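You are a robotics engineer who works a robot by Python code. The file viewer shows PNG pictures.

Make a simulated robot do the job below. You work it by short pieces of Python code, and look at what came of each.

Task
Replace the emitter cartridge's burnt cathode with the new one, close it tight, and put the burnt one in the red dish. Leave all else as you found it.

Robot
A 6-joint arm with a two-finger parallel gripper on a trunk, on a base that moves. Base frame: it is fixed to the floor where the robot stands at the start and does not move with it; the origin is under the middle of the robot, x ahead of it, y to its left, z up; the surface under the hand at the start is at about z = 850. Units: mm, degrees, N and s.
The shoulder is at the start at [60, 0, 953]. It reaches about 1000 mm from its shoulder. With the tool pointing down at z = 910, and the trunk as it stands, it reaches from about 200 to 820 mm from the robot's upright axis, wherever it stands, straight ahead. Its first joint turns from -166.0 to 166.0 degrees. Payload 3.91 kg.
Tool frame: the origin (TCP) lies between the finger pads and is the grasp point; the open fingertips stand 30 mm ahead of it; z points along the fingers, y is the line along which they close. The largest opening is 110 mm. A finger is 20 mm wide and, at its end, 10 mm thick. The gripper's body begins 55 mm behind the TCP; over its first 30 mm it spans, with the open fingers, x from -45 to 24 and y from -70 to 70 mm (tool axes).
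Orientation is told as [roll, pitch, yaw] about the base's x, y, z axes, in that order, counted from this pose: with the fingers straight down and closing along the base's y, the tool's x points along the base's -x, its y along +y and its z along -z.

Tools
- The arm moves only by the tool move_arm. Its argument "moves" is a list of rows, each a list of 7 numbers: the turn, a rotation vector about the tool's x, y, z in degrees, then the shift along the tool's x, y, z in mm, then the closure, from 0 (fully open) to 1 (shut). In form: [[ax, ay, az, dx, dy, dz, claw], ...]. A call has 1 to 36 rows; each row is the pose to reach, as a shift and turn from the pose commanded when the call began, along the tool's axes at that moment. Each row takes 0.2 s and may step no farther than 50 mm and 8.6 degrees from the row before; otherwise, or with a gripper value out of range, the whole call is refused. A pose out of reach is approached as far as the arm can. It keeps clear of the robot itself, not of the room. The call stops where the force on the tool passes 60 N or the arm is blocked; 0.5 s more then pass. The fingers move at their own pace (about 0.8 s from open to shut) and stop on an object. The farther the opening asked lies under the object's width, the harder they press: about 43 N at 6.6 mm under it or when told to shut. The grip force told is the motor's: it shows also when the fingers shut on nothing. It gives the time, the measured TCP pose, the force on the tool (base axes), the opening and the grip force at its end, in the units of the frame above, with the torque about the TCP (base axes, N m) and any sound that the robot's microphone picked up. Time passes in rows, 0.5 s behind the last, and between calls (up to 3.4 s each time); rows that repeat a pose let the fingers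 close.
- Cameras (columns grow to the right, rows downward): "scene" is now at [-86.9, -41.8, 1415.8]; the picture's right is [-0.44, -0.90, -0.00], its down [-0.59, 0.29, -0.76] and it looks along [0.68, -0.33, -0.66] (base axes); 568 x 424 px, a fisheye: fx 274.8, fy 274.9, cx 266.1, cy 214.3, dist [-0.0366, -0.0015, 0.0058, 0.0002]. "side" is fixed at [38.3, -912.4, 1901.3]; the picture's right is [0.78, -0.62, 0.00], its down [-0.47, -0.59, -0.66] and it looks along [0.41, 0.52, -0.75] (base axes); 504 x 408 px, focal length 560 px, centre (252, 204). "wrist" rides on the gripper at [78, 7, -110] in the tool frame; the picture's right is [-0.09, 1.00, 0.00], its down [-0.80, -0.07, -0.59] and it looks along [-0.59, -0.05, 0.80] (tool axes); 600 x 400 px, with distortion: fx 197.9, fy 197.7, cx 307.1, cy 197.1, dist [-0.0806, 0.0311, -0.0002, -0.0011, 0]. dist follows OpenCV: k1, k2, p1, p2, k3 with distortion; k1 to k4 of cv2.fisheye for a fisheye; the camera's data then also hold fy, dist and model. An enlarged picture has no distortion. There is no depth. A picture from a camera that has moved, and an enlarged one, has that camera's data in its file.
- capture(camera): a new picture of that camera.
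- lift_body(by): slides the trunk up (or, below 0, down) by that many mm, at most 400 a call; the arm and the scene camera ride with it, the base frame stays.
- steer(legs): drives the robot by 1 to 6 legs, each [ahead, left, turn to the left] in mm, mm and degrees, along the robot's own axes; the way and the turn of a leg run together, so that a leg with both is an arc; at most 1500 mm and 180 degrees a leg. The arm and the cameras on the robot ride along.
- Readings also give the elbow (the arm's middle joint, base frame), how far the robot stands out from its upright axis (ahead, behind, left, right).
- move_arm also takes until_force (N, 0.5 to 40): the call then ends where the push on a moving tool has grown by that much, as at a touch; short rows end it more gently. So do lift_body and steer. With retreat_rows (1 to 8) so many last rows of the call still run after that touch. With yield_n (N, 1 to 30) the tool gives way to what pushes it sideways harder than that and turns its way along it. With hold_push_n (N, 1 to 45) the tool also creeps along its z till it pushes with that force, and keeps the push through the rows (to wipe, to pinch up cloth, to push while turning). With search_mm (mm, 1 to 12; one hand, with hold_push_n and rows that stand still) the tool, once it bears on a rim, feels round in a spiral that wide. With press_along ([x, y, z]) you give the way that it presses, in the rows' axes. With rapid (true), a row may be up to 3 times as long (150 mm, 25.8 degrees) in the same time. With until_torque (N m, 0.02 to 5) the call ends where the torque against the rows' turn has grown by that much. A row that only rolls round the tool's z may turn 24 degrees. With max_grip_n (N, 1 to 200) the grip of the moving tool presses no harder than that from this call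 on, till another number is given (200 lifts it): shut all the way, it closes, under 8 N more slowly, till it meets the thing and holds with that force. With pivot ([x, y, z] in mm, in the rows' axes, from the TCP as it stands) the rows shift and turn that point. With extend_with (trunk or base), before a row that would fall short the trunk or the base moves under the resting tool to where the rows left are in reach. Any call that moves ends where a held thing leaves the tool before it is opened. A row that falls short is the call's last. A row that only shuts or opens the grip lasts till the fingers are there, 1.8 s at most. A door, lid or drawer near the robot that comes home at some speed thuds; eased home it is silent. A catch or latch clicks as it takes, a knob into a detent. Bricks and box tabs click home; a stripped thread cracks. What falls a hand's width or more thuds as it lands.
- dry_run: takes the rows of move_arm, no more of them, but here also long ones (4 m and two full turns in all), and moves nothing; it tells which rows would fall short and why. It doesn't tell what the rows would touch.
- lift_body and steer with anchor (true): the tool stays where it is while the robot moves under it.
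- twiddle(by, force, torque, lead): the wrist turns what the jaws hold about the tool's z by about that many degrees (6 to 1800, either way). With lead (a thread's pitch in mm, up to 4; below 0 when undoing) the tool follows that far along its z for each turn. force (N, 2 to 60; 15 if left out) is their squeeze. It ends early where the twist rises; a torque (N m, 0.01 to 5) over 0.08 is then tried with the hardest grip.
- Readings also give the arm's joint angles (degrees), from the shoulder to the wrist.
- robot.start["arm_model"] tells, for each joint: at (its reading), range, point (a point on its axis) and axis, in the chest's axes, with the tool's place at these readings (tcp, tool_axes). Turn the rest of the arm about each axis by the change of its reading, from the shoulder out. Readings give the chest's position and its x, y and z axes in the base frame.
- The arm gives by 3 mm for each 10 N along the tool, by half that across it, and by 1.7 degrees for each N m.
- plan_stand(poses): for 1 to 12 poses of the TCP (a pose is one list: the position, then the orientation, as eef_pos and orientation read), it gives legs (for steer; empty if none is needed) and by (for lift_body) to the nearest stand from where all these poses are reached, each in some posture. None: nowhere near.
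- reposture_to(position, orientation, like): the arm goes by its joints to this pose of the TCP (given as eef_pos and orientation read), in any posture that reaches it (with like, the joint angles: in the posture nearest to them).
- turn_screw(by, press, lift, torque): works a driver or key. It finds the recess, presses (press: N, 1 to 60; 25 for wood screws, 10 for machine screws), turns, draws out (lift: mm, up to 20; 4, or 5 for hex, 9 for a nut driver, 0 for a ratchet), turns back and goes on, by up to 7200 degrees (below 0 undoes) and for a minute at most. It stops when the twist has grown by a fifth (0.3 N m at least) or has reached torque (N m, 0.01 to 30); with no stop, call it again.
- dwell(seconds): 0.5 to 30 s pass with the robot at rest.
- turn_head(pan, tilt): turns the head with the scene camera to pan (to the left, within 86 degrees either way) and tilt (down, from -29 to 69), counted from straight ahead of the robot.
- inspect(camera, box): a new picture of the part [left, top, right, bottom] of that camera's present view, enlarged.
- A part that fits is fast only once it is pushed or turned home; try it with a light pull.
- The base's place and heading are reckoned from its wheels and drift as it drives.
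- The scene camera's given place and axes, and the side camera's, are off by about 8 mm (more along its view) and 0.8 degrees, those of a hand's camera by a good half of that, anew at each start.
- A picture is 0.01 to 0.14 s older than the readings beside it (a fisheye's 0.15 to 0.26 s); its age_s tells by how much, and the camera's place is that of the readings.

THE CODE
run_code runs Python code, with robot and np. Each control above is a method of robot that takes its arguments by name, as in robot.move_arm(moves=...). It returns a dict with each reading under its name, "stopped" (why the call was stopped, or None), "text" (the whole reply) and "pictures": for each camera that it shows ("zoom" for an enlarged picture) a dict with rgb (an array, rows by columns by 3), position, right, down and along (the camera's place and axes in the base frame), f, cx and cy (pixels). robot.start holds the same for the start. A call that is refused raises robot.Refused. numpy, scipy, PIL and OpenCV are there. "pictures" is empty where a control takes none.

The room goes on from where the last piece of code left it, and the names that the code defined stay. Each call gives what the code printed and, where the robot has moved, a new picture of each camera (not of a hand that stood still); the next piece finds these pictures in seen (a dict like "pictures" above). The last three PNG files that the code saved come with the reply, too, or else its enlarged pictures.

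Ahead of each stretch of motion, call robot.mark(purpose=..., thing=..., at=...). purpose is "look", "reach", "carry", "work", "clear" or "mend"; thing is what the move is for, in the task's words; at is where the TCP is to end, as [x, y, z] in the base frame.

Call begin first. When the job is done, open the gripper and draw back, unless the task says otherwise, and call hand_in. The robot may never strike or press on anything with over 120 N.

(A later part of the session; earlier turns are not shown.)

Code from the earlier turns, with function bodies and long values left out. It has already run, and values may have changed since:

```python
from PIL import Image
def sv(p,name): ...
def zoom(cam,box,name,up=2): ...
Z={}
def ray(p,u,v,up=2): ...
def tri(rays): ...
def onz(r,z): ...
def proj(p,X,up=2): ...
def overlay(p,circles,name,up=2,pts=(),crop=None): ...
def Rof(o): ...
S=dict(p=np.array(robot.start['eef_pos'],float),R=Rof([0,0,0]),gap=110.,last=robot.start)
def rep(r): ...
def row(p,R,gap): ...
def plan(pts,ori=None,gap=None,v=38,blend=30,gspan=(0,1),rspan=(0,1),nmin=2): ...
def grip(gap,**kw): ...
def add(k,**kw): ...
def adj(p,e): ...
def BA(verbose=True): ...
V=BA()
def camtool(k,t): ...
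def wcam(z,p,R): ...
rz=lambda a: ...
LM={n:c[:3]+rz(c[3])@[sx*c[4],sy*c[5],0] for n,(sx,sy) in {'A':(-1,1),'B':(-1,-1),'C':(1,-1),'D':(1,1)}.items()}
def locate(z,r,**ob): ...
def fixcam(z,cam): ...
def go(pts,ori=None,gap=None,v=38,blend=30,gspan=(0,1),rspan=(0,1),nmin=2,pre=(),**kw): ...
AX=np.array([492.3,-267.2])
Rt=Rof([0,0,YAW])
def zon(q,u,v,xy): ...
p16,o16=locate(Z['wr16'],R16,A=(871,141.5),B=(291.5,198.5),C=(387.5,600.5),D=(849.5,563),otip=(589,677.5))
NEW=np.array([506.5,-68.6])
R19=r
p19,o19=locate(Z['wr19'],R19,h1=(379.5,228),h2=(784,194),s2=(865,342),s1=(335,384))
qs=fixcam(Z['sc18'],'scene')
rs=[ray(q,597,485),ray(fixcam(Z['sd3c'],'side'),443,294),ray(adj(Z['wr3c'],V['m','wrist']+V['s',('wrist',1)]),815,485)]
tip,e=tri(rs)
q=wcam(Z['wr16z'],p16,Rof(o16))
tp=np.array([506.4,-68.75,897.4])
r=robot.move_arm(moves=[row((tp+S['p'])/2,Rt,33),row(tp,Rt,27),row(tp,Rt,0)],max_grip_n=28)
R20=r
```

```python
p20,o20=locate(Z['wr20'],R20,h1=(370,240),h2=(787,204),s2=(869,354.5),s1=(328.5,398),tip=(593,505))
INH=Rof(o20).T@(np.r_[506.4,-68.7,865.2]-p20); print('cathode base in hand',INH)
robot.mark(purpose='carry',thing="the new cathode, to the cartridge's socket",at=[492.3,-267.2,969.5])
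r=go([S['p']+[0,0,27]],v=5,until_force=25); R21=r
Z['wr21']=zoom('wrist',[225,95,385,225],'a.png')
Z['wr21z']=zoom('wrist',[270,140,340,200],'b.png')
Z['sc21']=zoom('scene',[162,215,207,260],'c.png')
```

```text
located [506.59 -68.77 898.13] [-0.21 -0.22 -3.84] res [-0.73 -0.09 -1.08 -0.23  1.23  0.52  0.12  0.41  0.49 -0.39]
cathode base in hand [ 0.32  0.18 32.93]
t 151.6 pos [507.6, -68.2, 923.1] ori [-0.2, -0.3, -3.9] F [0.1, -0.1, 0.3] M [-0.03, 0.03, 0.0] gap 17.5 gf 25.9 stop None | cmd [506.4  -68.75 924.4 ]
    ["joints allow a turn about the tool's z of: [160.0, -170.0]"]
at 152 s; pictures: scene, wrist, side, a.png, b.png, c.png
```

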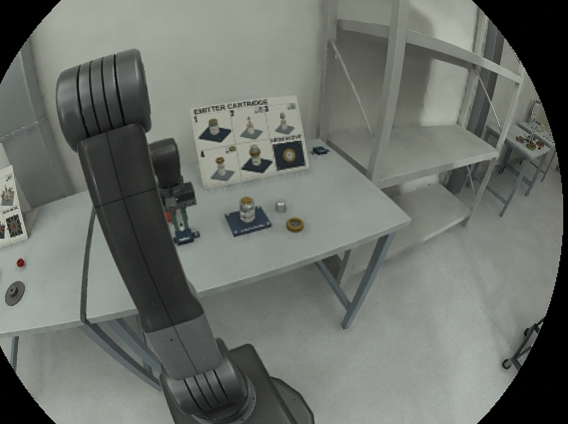

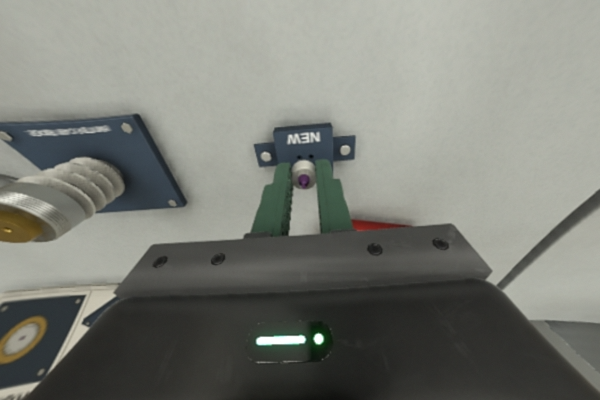

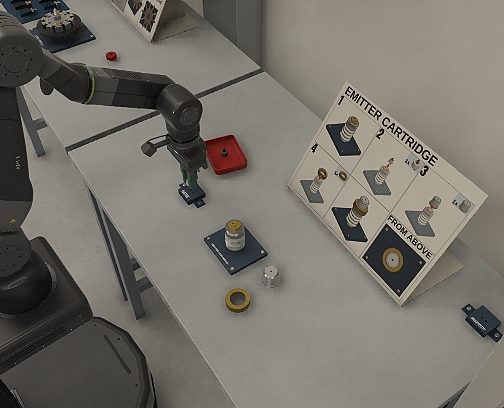

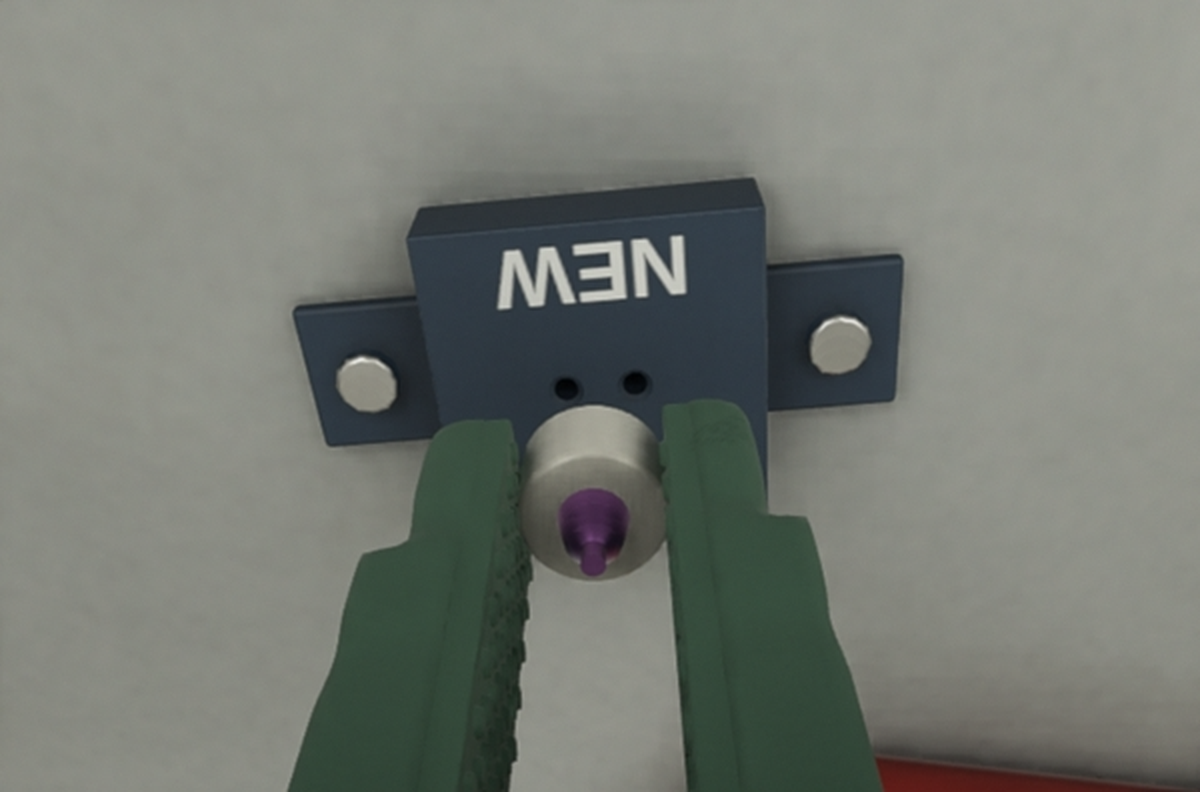

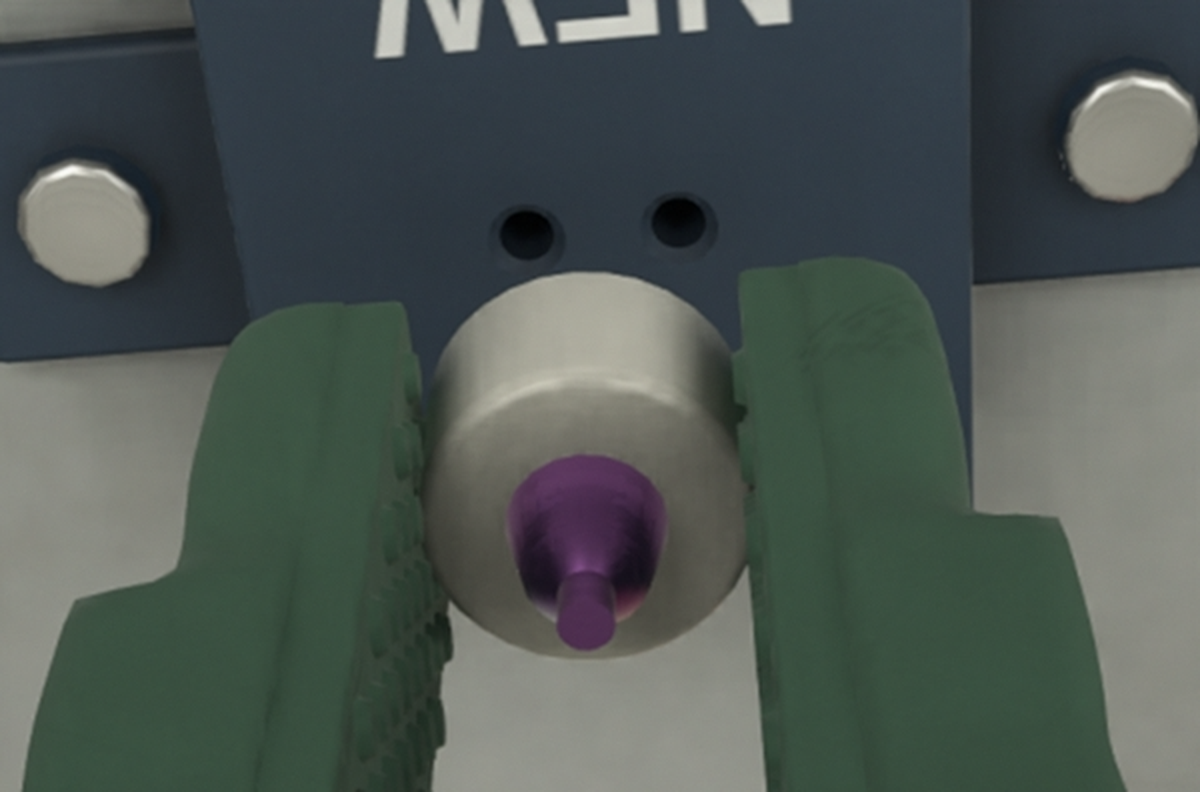

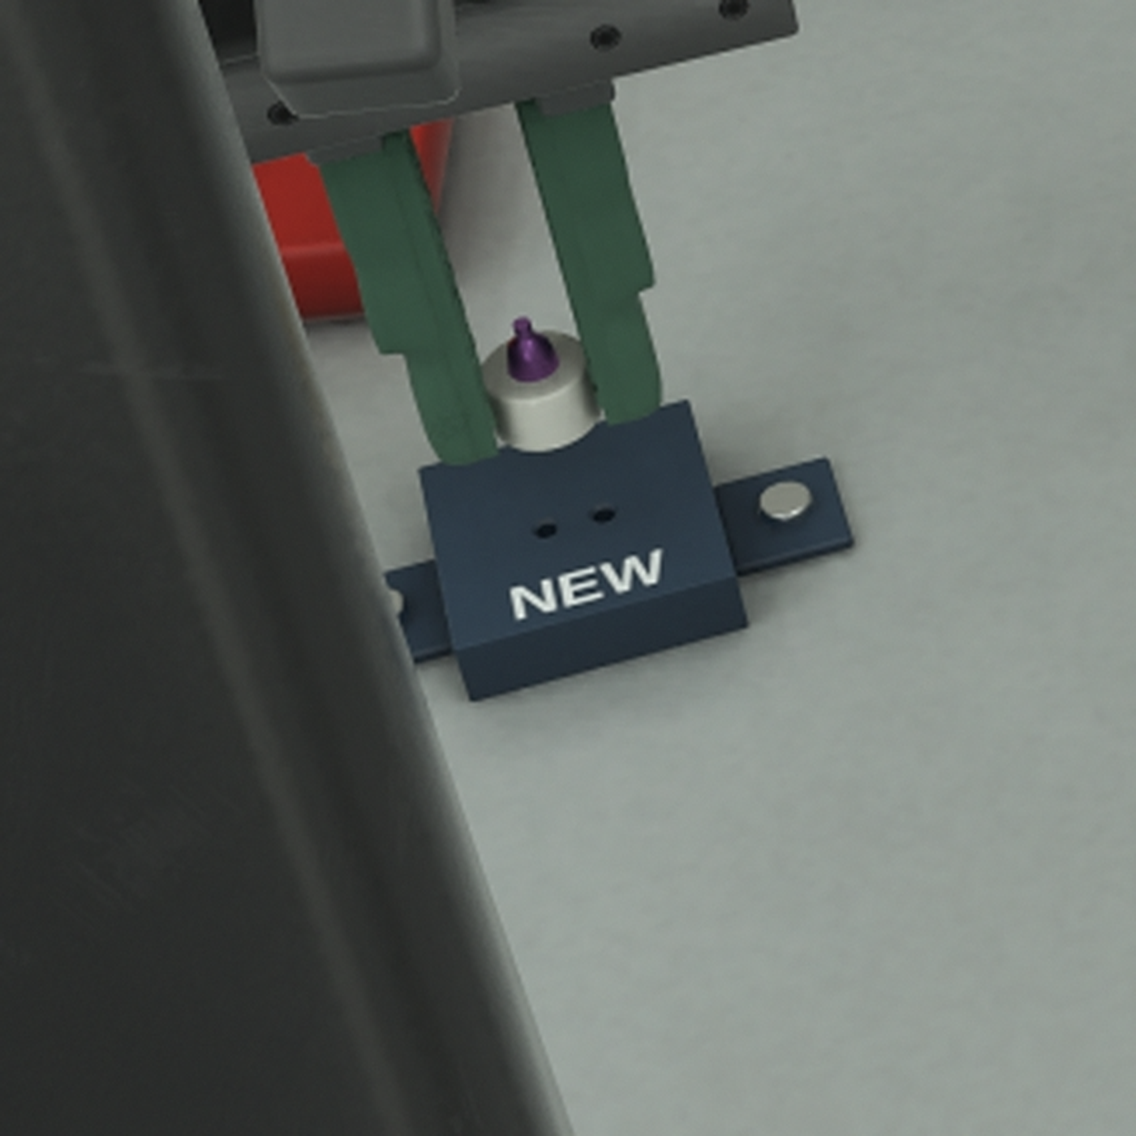

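```python
p21,o21=locate(Z['wr21'],R21,h1=(407,240),h2=(765.5,207),s2=(840.5,345),s1=(366.5,384))
S['p']=p21.copy()
r=go([[506.4,-68.75,1012],np.r_[AX+[.3,-.3],1012],np.r_[AX+[.3,-.3],994]],blend=55); R22=r
Z['wr22']=zoom('wrist',[225,70,385,210],'a.png')
Z['wr22z']=zoom('wrist',[270,140,340,200],'b.png')
Z['sc22']=zoom('scene',[225,180,270,225],'c.png')
```

```text
located [505.21 -69.21 924.67] [-0.21 -0.31 -3.87] res [-0.33 -1.16 -0.52 -0.39  0.55  0.47  0.26  1.21]
t 154.6 pos [494.7, -267.7, 992.4] ori [-0.2, -0.3, -3.9] F [0.5, -0.1, -0.1] M [-0.02, 0.0, 0.02] gap 17.5 gf 26.0 stop None | cmd [ 492.6 -267.5  994. ]
    ["joints allow a turn about the tool's z of: [190.0, -150.0]"]
at 155 s; pictures: scene, wrist, side, a.png, b.png, c.png
```

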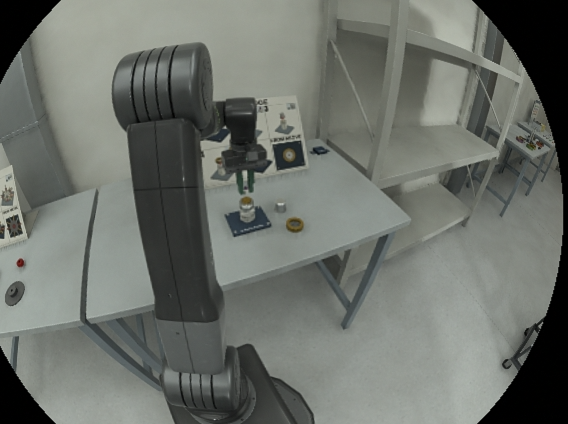

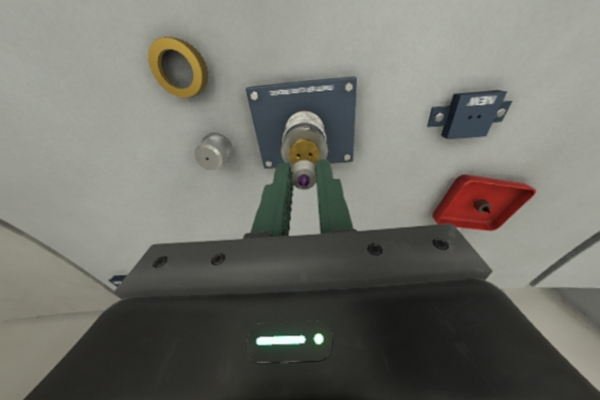

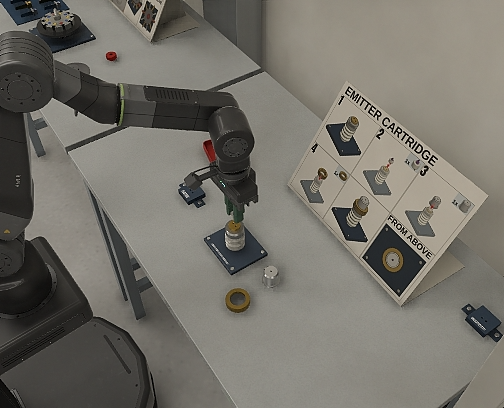

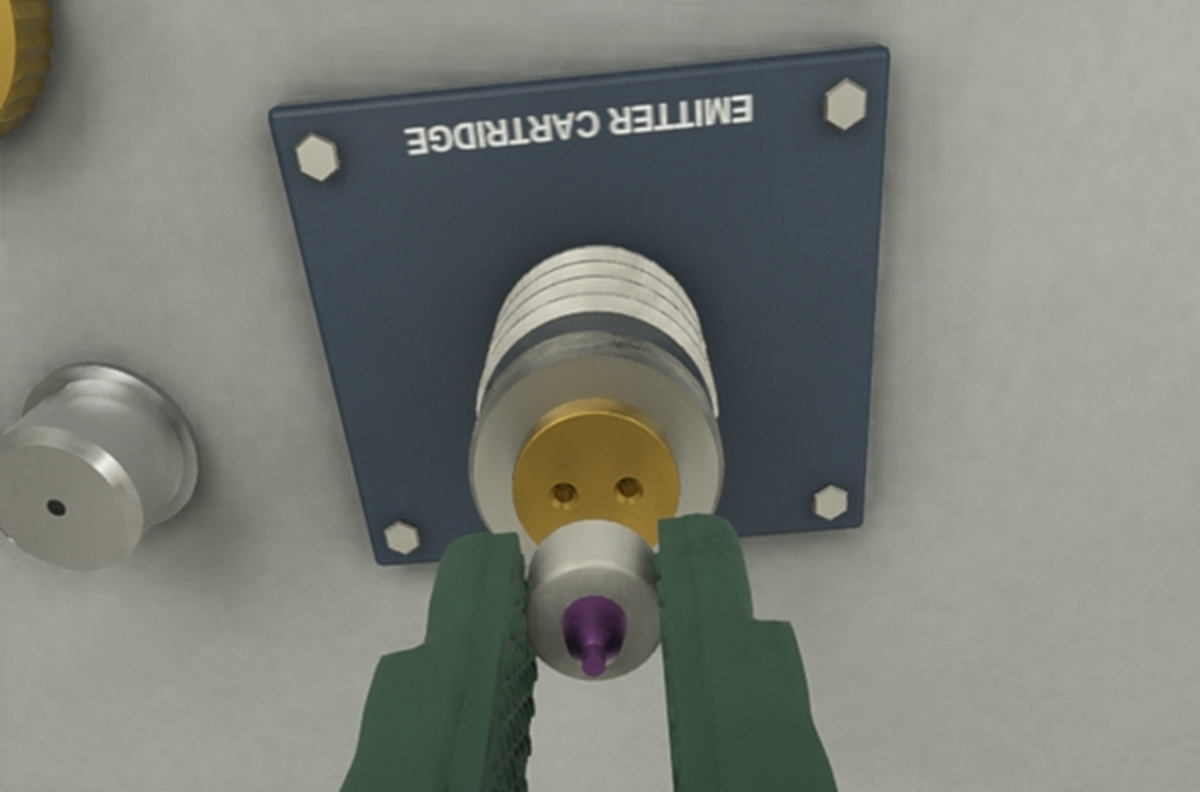

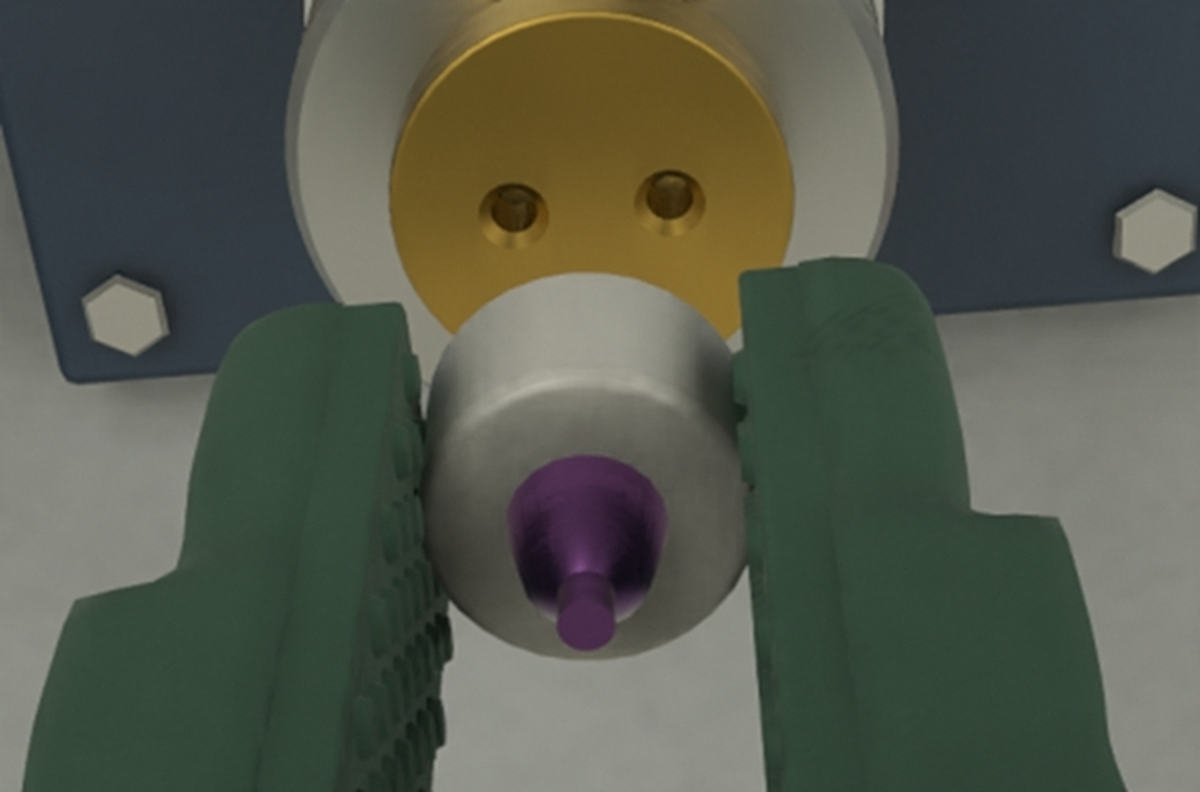

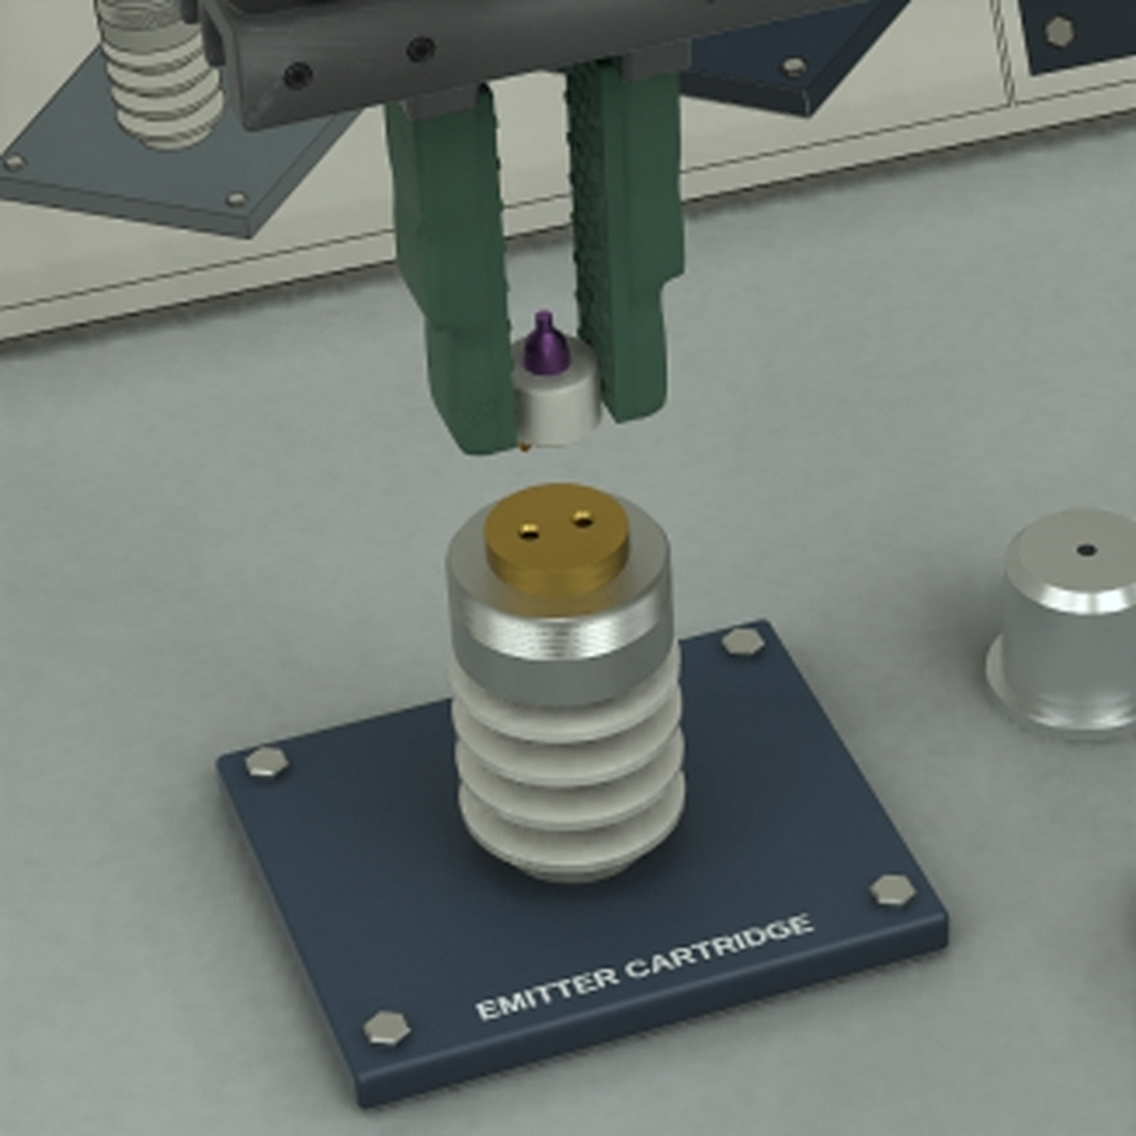

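```python
LM['k1']=np.array([491.93,-272.5,936.7]);LM['k2']=np.array([492.62,-262.3,936.7])
p22,o22=locate(Z['wr22'],R22,A=(845.5,104.5),B=(317.5,157),C=(401.5,538),D=(831,502.5),k1=(564.5,496),k2=(628.5,490.5))
goal=np.array([492.3,-267.35,936.6])-Rof(o22)@INH; print('goal',goal)
assert np.linalg.norm(p22[:2]-goal[:2])<3.5
S['p']=p22.copy()
r=go([np.r_[goal[:2],987],np.r_[goal[:2],980]],v=5,blend=4); R23=r
Z['wr23']=zoom('wrist',[225,70,385,210],'a.png')
Z['wr23z']=zoom('wrist',[270,140,340,200],'b.png')
Z['sc23']=zoom('scene',[225,180,270,225],'c.png')
```

```text
located [ 494.12 -267.73  993.6 ] [-0.07 -0.28 -3.84] res [ 0.72 -0.21 -0.31  0.17  1.18 -0.12  0.44  0.01 -0.76  0.11 -0.69  0.02]
goal [ 492.45 -267.5   969.53]
t 155.7 pos [493.5, -267.3, 978.2] ori [-0.2, -0.2, -3.9] F [0.3, 0.1, -0.8] M [0.02, -0.01, 0.02] gap 17.5 gf 25.8 stop None | cmd [ 492.45 -267.5   980.  ]
    ["joints allow a turn about the tool's z of: [190.0, -150.0]"]
at 156 s; pictures: scene, wrist, side, a.png, b.png, c.png
```

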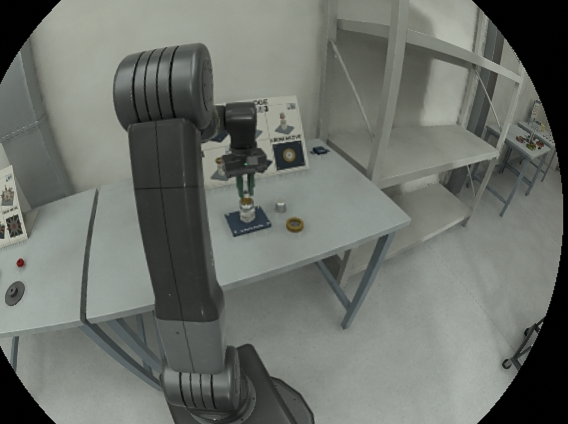

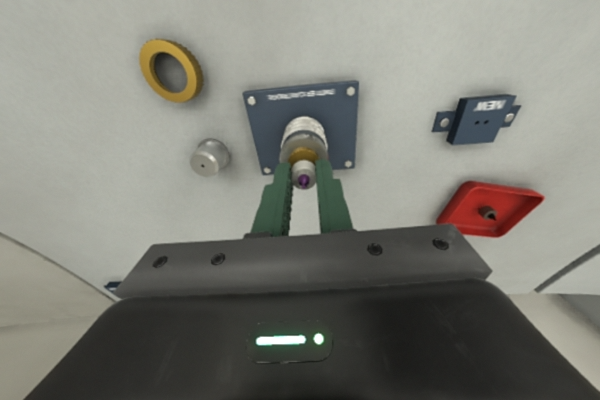

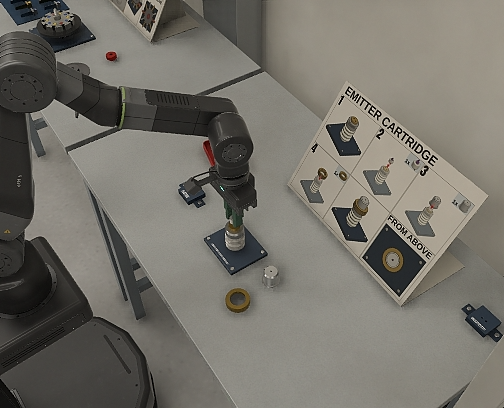

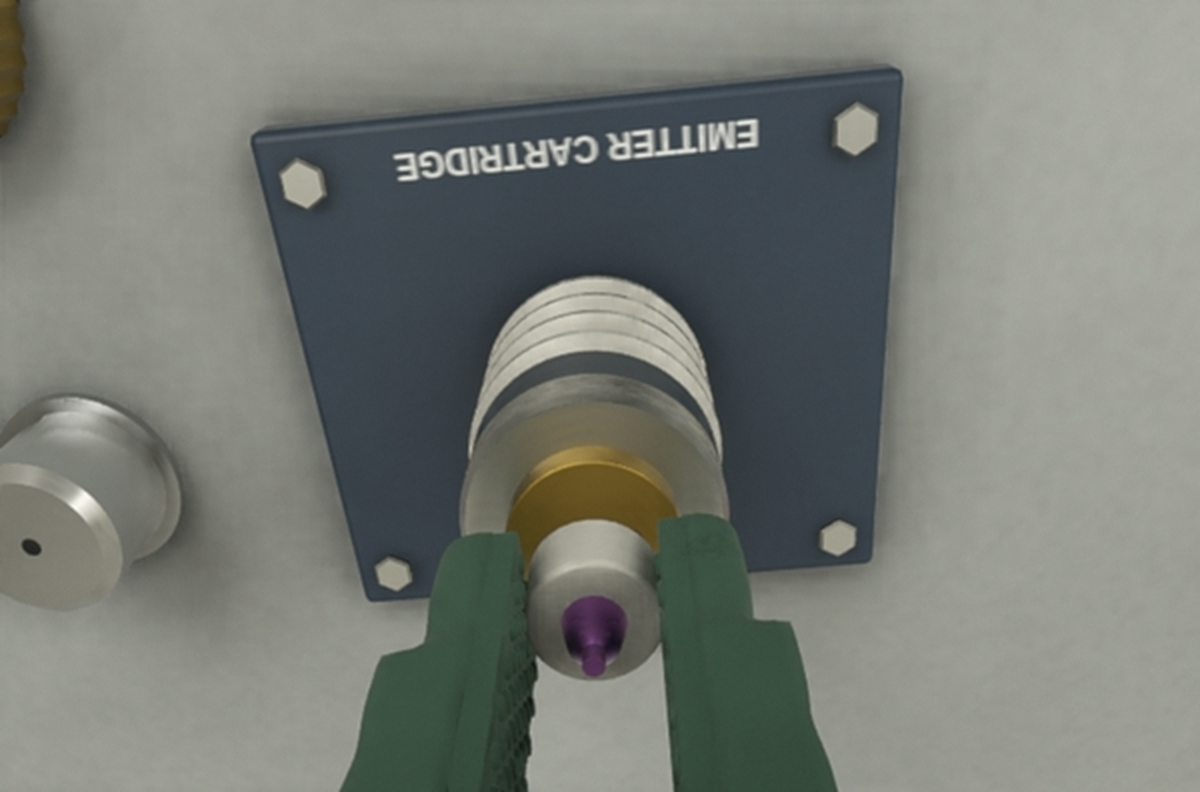

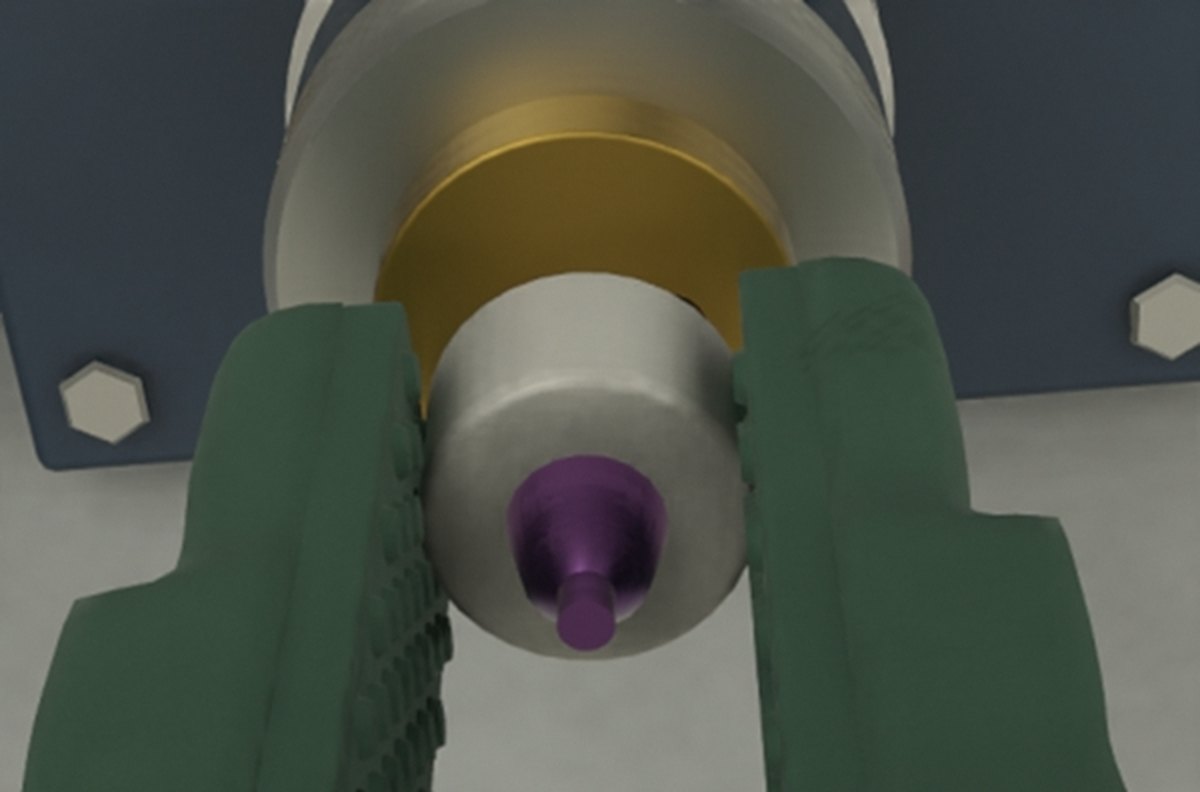

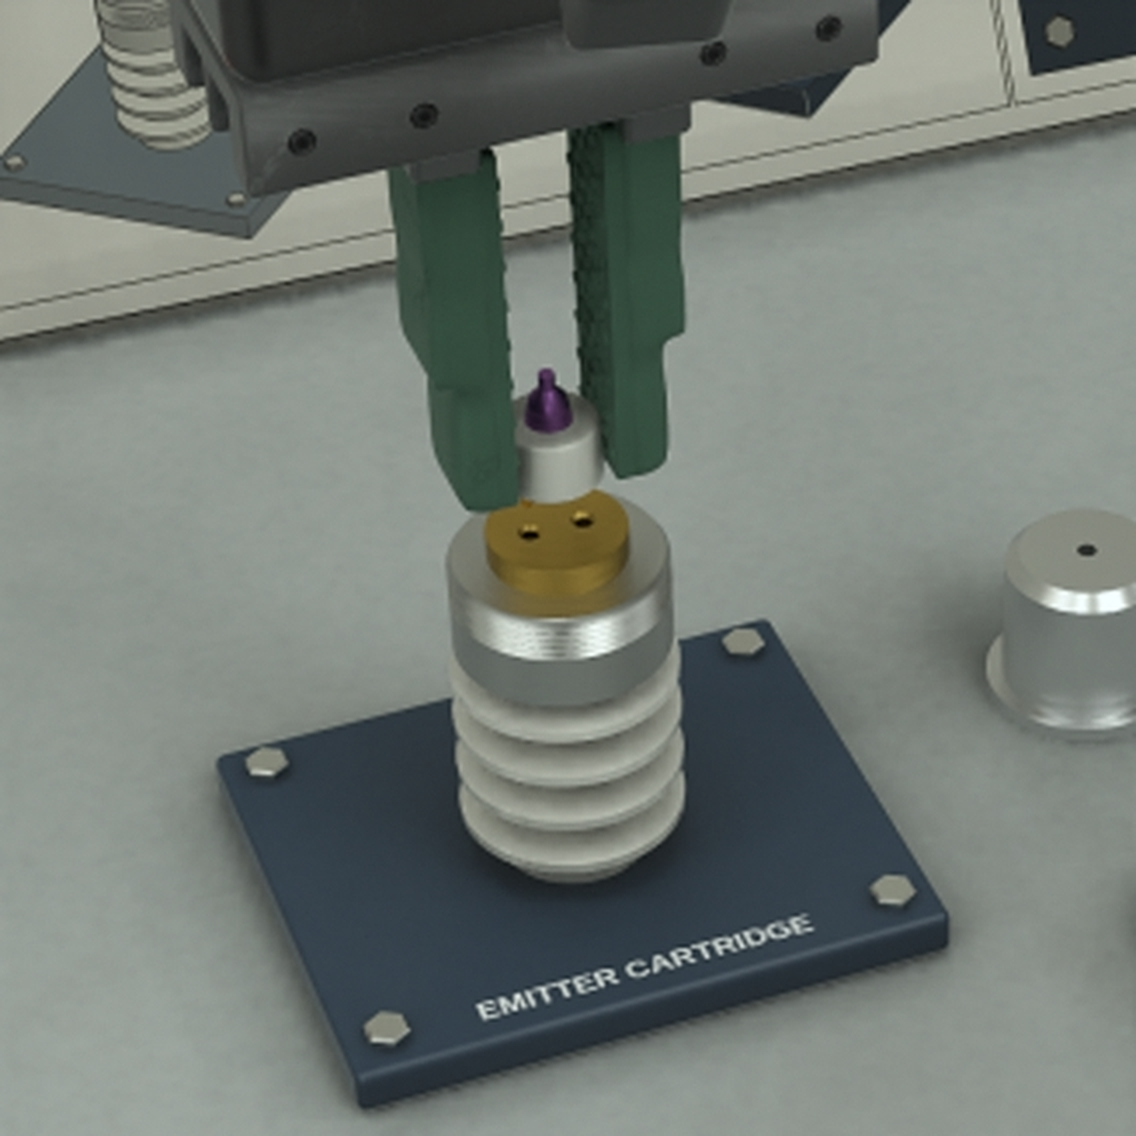

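```python
p23,o23=locate(Z['wr23'],R23,A=(855.5,129),B=(302.5,183.5),C=(394,574),D=(838,538))
q=fixcam(Z['sc23'],'scene')
off=np.mean([np.array(uv)-proj(q,LM[n]) for n,uv in dict(A=(387,1027),B=(893,888),C=(743,640),D=(267,760)).items()],0); print(off)
print('tip if on axis',proj(q,[492.3,-267.3,959.8+p23[2]-969.5])+off,'holes',proj(q,LM['k2'])+off,proj(q,LM['k1'])+off)
print('tip by hand',proj(q,p23+Rof(o23)@(INH-[0,0,23.2]))+off)
q=wcam(Z['wr23z'],p23,Rof(o23)); b=p23+Rof(o23)@INH; print(b)
overlay(q,[(492.3,-267.3,936.5,13.2),(b[0],b[1],b[2],9.3)],'a.png')
Image.fromarray(Z['sc23']['rgb'][170:310,215:345]).resize((1040,1120),Image.BICUBIC).save('b.png')
```

```text
located [ 492.13 -266.75  980.27] [-0.19 -0.17 -3.87] res [ 0.27 -0.02 -0.58  0.31 -0.38 -0.29  0.79 -0.06]
[-0.88 -0.89]
tip if on axis [547.92 375.55] holes [531.22 531.5 ] [583.62 518.69]
tip by hand [545.25 378.05]
[ 491.91 -266.67  947.33]
at 156 s; pictures: a.png, b.png
```

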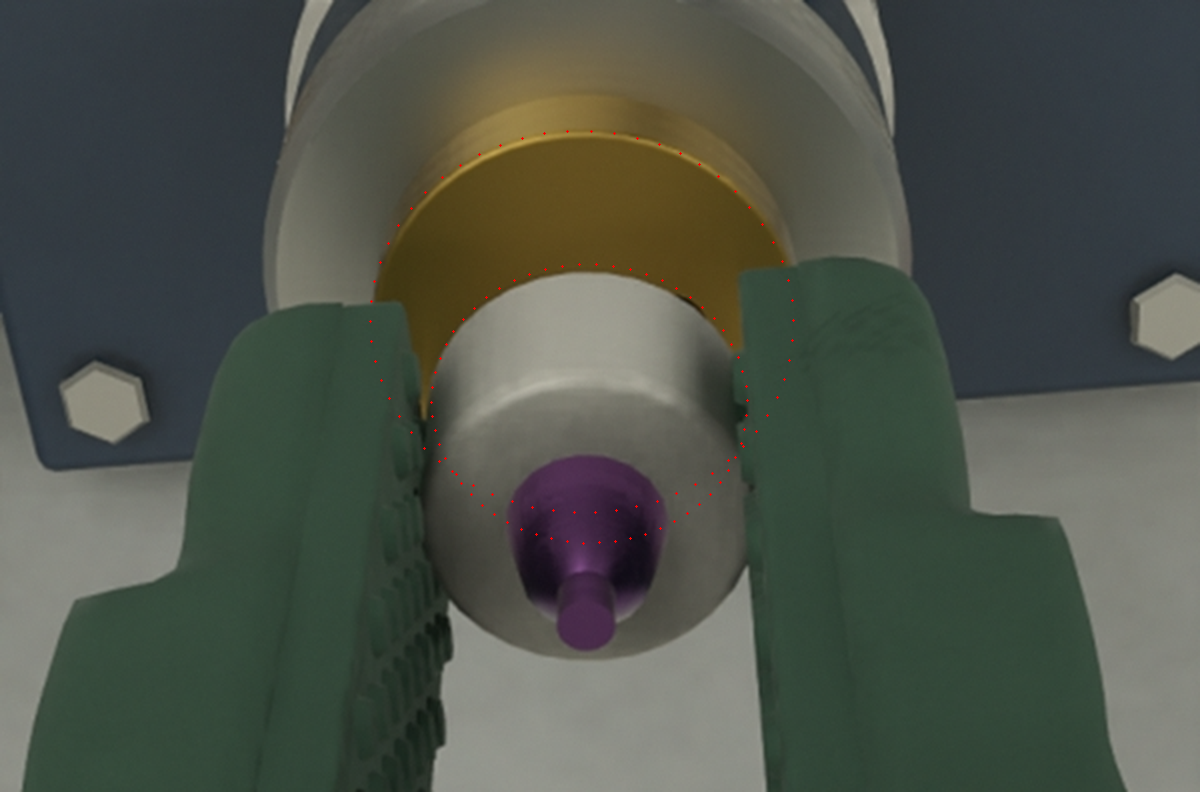

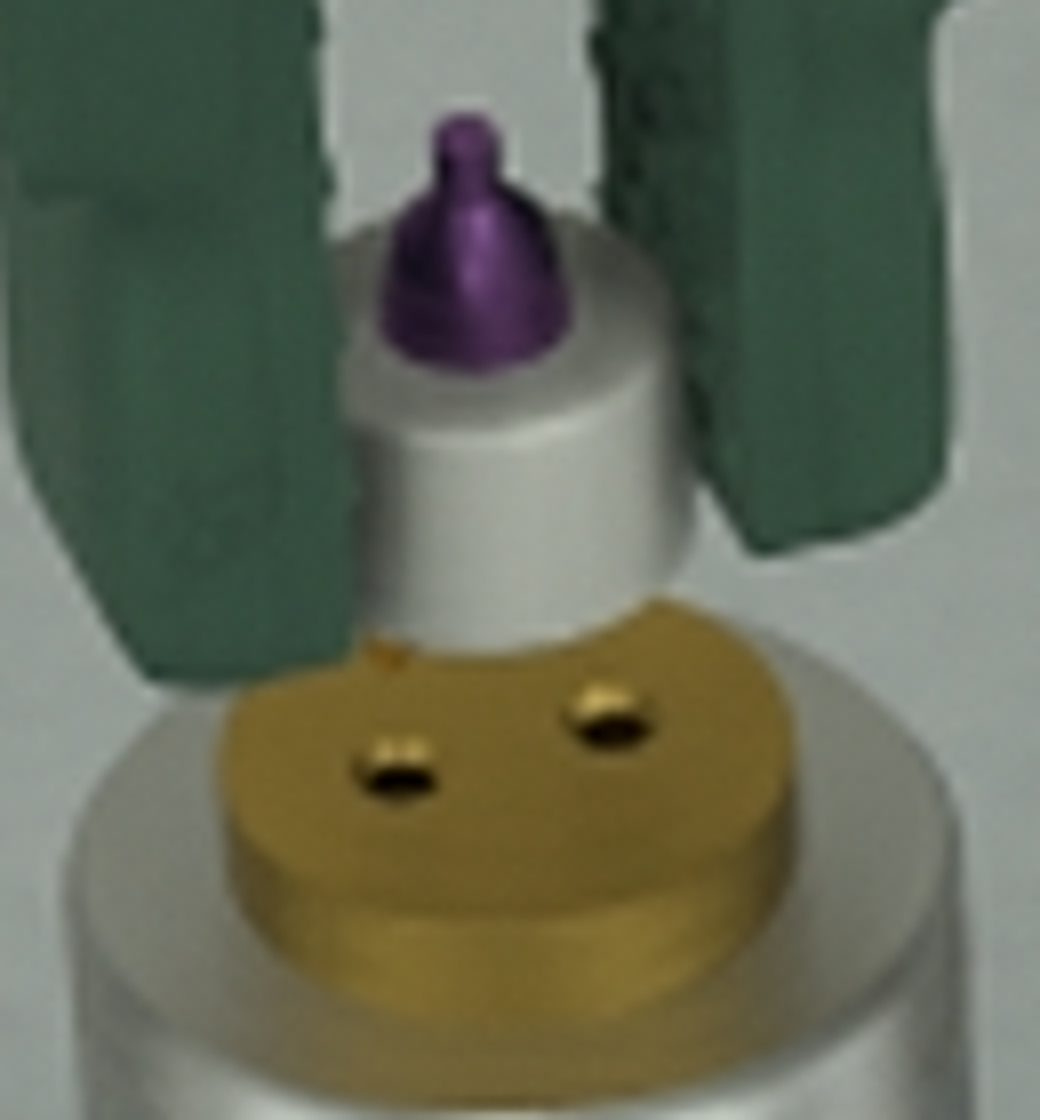

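```python
S['p']=p23.copy()
xy=p23[:2]+[0.25,-0.35]
robot.mark(purpose='work',thing="the new cathode (press it home)",at=[492.3,-267.2,969.5])
rows=[row(np.r_[xy,z],Rt,0) for z in np.arange(979,964.9,-1.0)]
r=robot.move_arm(moves=rows,until_force=10); S['p']=np.r_[xy,965.0]; rep(r); R24=r
Z['wr24']=zoom('wrist',[225,70,385,210],'a.png')
Z['wr24z']=zoom('wrist',[270,140,340,200],'b.png')
Z['sc24']=zoom('scene',[225,180,270,225],'c.png')
```

```text
t 159.5 pos [493.9, -267.3, 967.9] ori [-0.2, -0.3, -3.8] F [0.3, -0.5, 2.4] M [0.01, -0.02, 0.0] gap 17.5 gf 25.6 stop stopped in row 15: the force on the tool changed by as much as was asked; the commanded pose now lies on the row's line, as far along as the tool got | cmd [ 492.38 -267.1   965.  ]
    ["joints allow a turn about the tool's z of: [190.0, -150.0]", "stopped in row 15: the force on the tool changed by as much as was asked; the commanded pose now lies on the row's line, as far along as the tool got"]
at 159 s; pictures: scene, wrist, side, a.png, b.png, c.png
```

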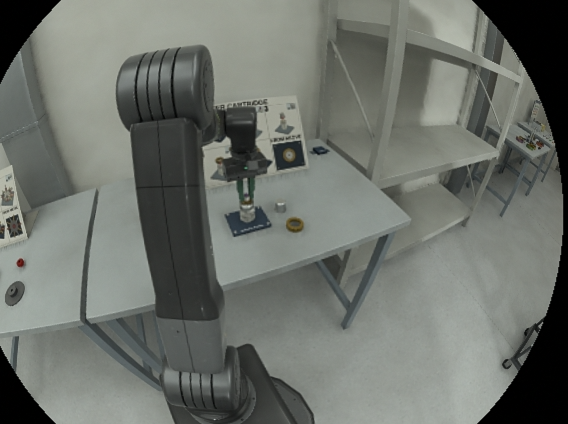

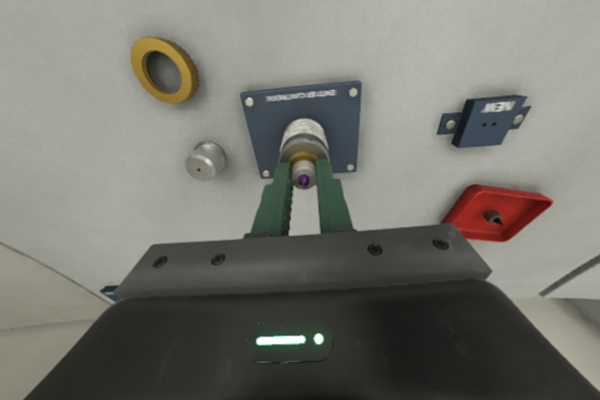

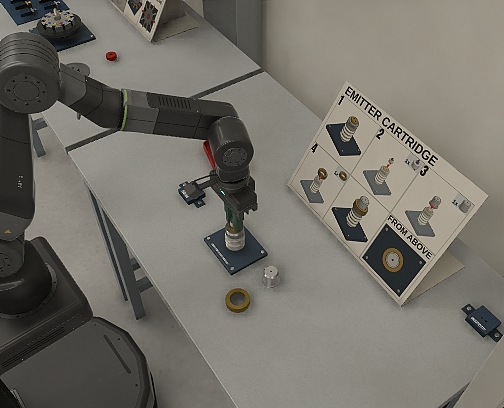

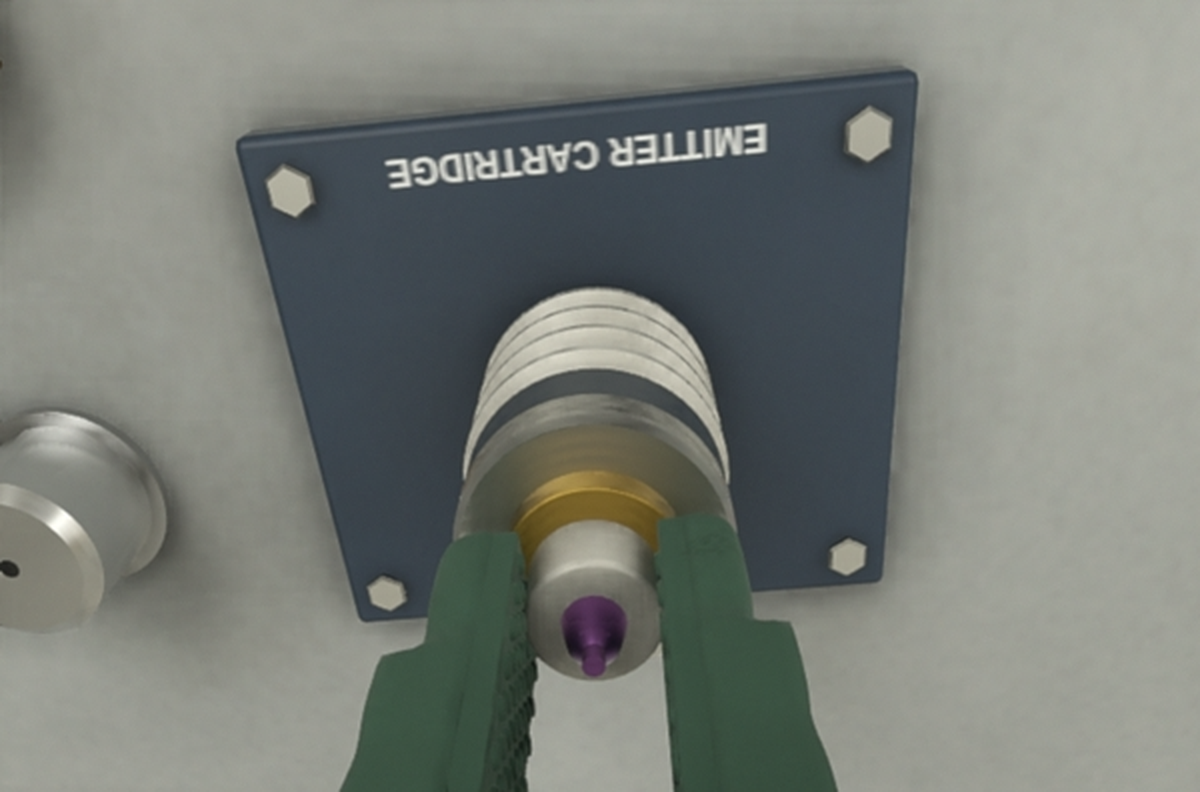

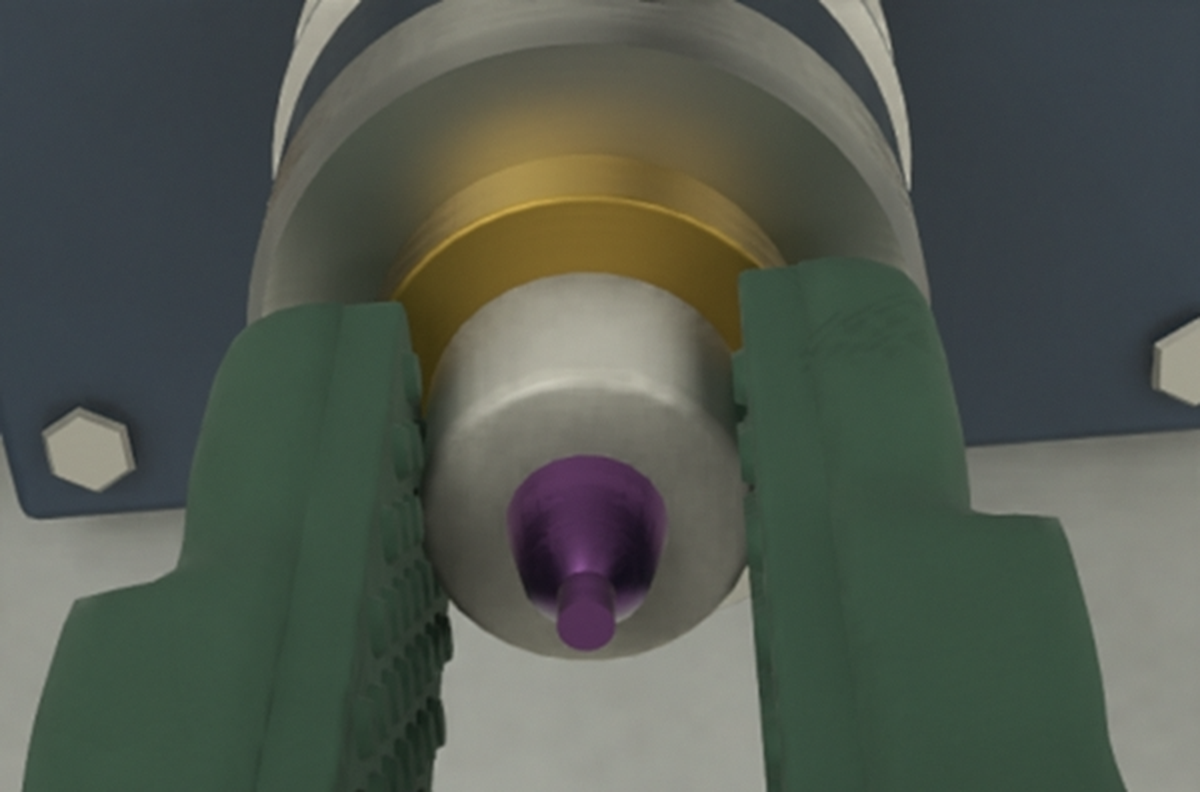

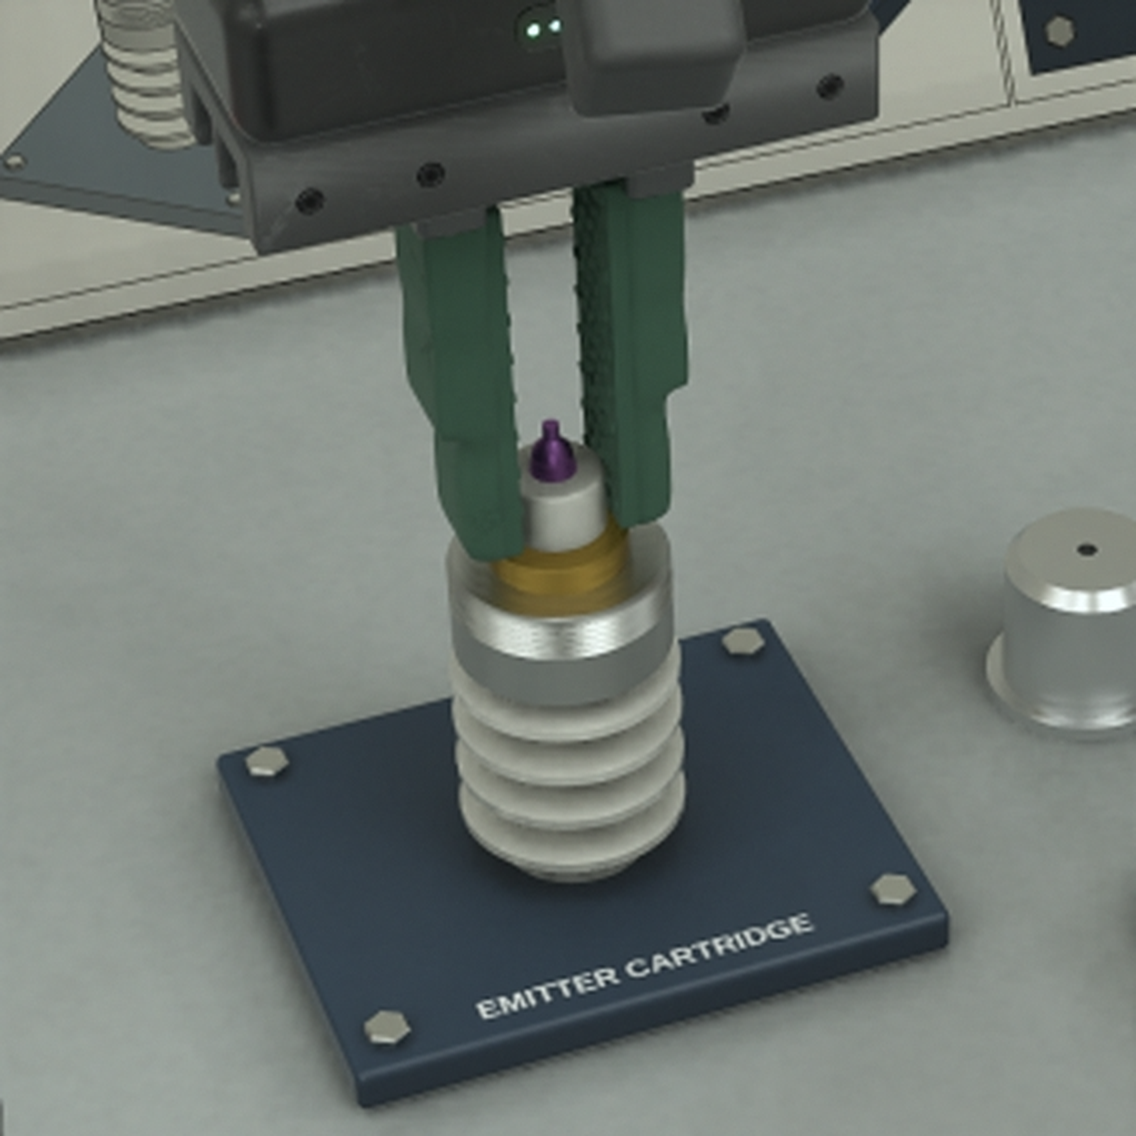

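```python
p24,o24=locate(Z['wr24'],R24,A=(868.5,134),B=(290.5,191),C=(386.5,593.5),D=(848,556.5))
S['p']=np.r_[xy,p24[2]-0.7]
z0=p24[2]
r=robot.move_arm(moves=[row(np.r_[xy,z0+d],Rt,0) for d in(-2,-3.3,-4.5,-4.5)]); S['p']=np.r_[xy,z0-4.5]; rep(r)
Z['wr25z']=zoom('wrist',[270,140,340,200],'a.png')
r=robot.move_arm(moves=[row(np.r_[xy,z0+d],Rt,0) for d in(-2.5,-0.7,0.7,0.7,0.7)]); S['p']=np.r_[xy,z0+0.7]; rep(r)
Z['wr26z']=zoom('wrist',[270,140,340,200],'b.png')
```

```text
located [ 492.53 -267.1   970.07] [-0.18 -0.27 -3.82] res [ 0.45  0.21 -0.91 -0.19  0.39 -0.35  0.16  0.34]
t 160.3 pos [493.9, -267.2, 967.9] ori [-0.2, -0.3, -3.8] F [0.3, 0.5, 9.7] M [0.05, 0.03, -0.02] gap 17.5 gf 25.9 stop None | cmd [ 492.38 -267.1   965.57]
    ["joints allow a turn about the tool's z of: [190.0, -150.0]"]
t 161.4 pos [493.1, -267.5, 970.1] ori [-0.2, -0.2, -3.9] F [-0.9, 0.0, 0.1] M [-0.01, 0.03, -0.01] gap 17.5 gf 25.0 stop None | cmd [ 492.38 -267.1   970.77]
    ['mean force: [0.0, 0.15, -0.49]', "joints allow a turn about the tool's z of: [190.0, -150.0]"]
at 161 s; pictures: scene, wrist, side, a.png, b.png
```

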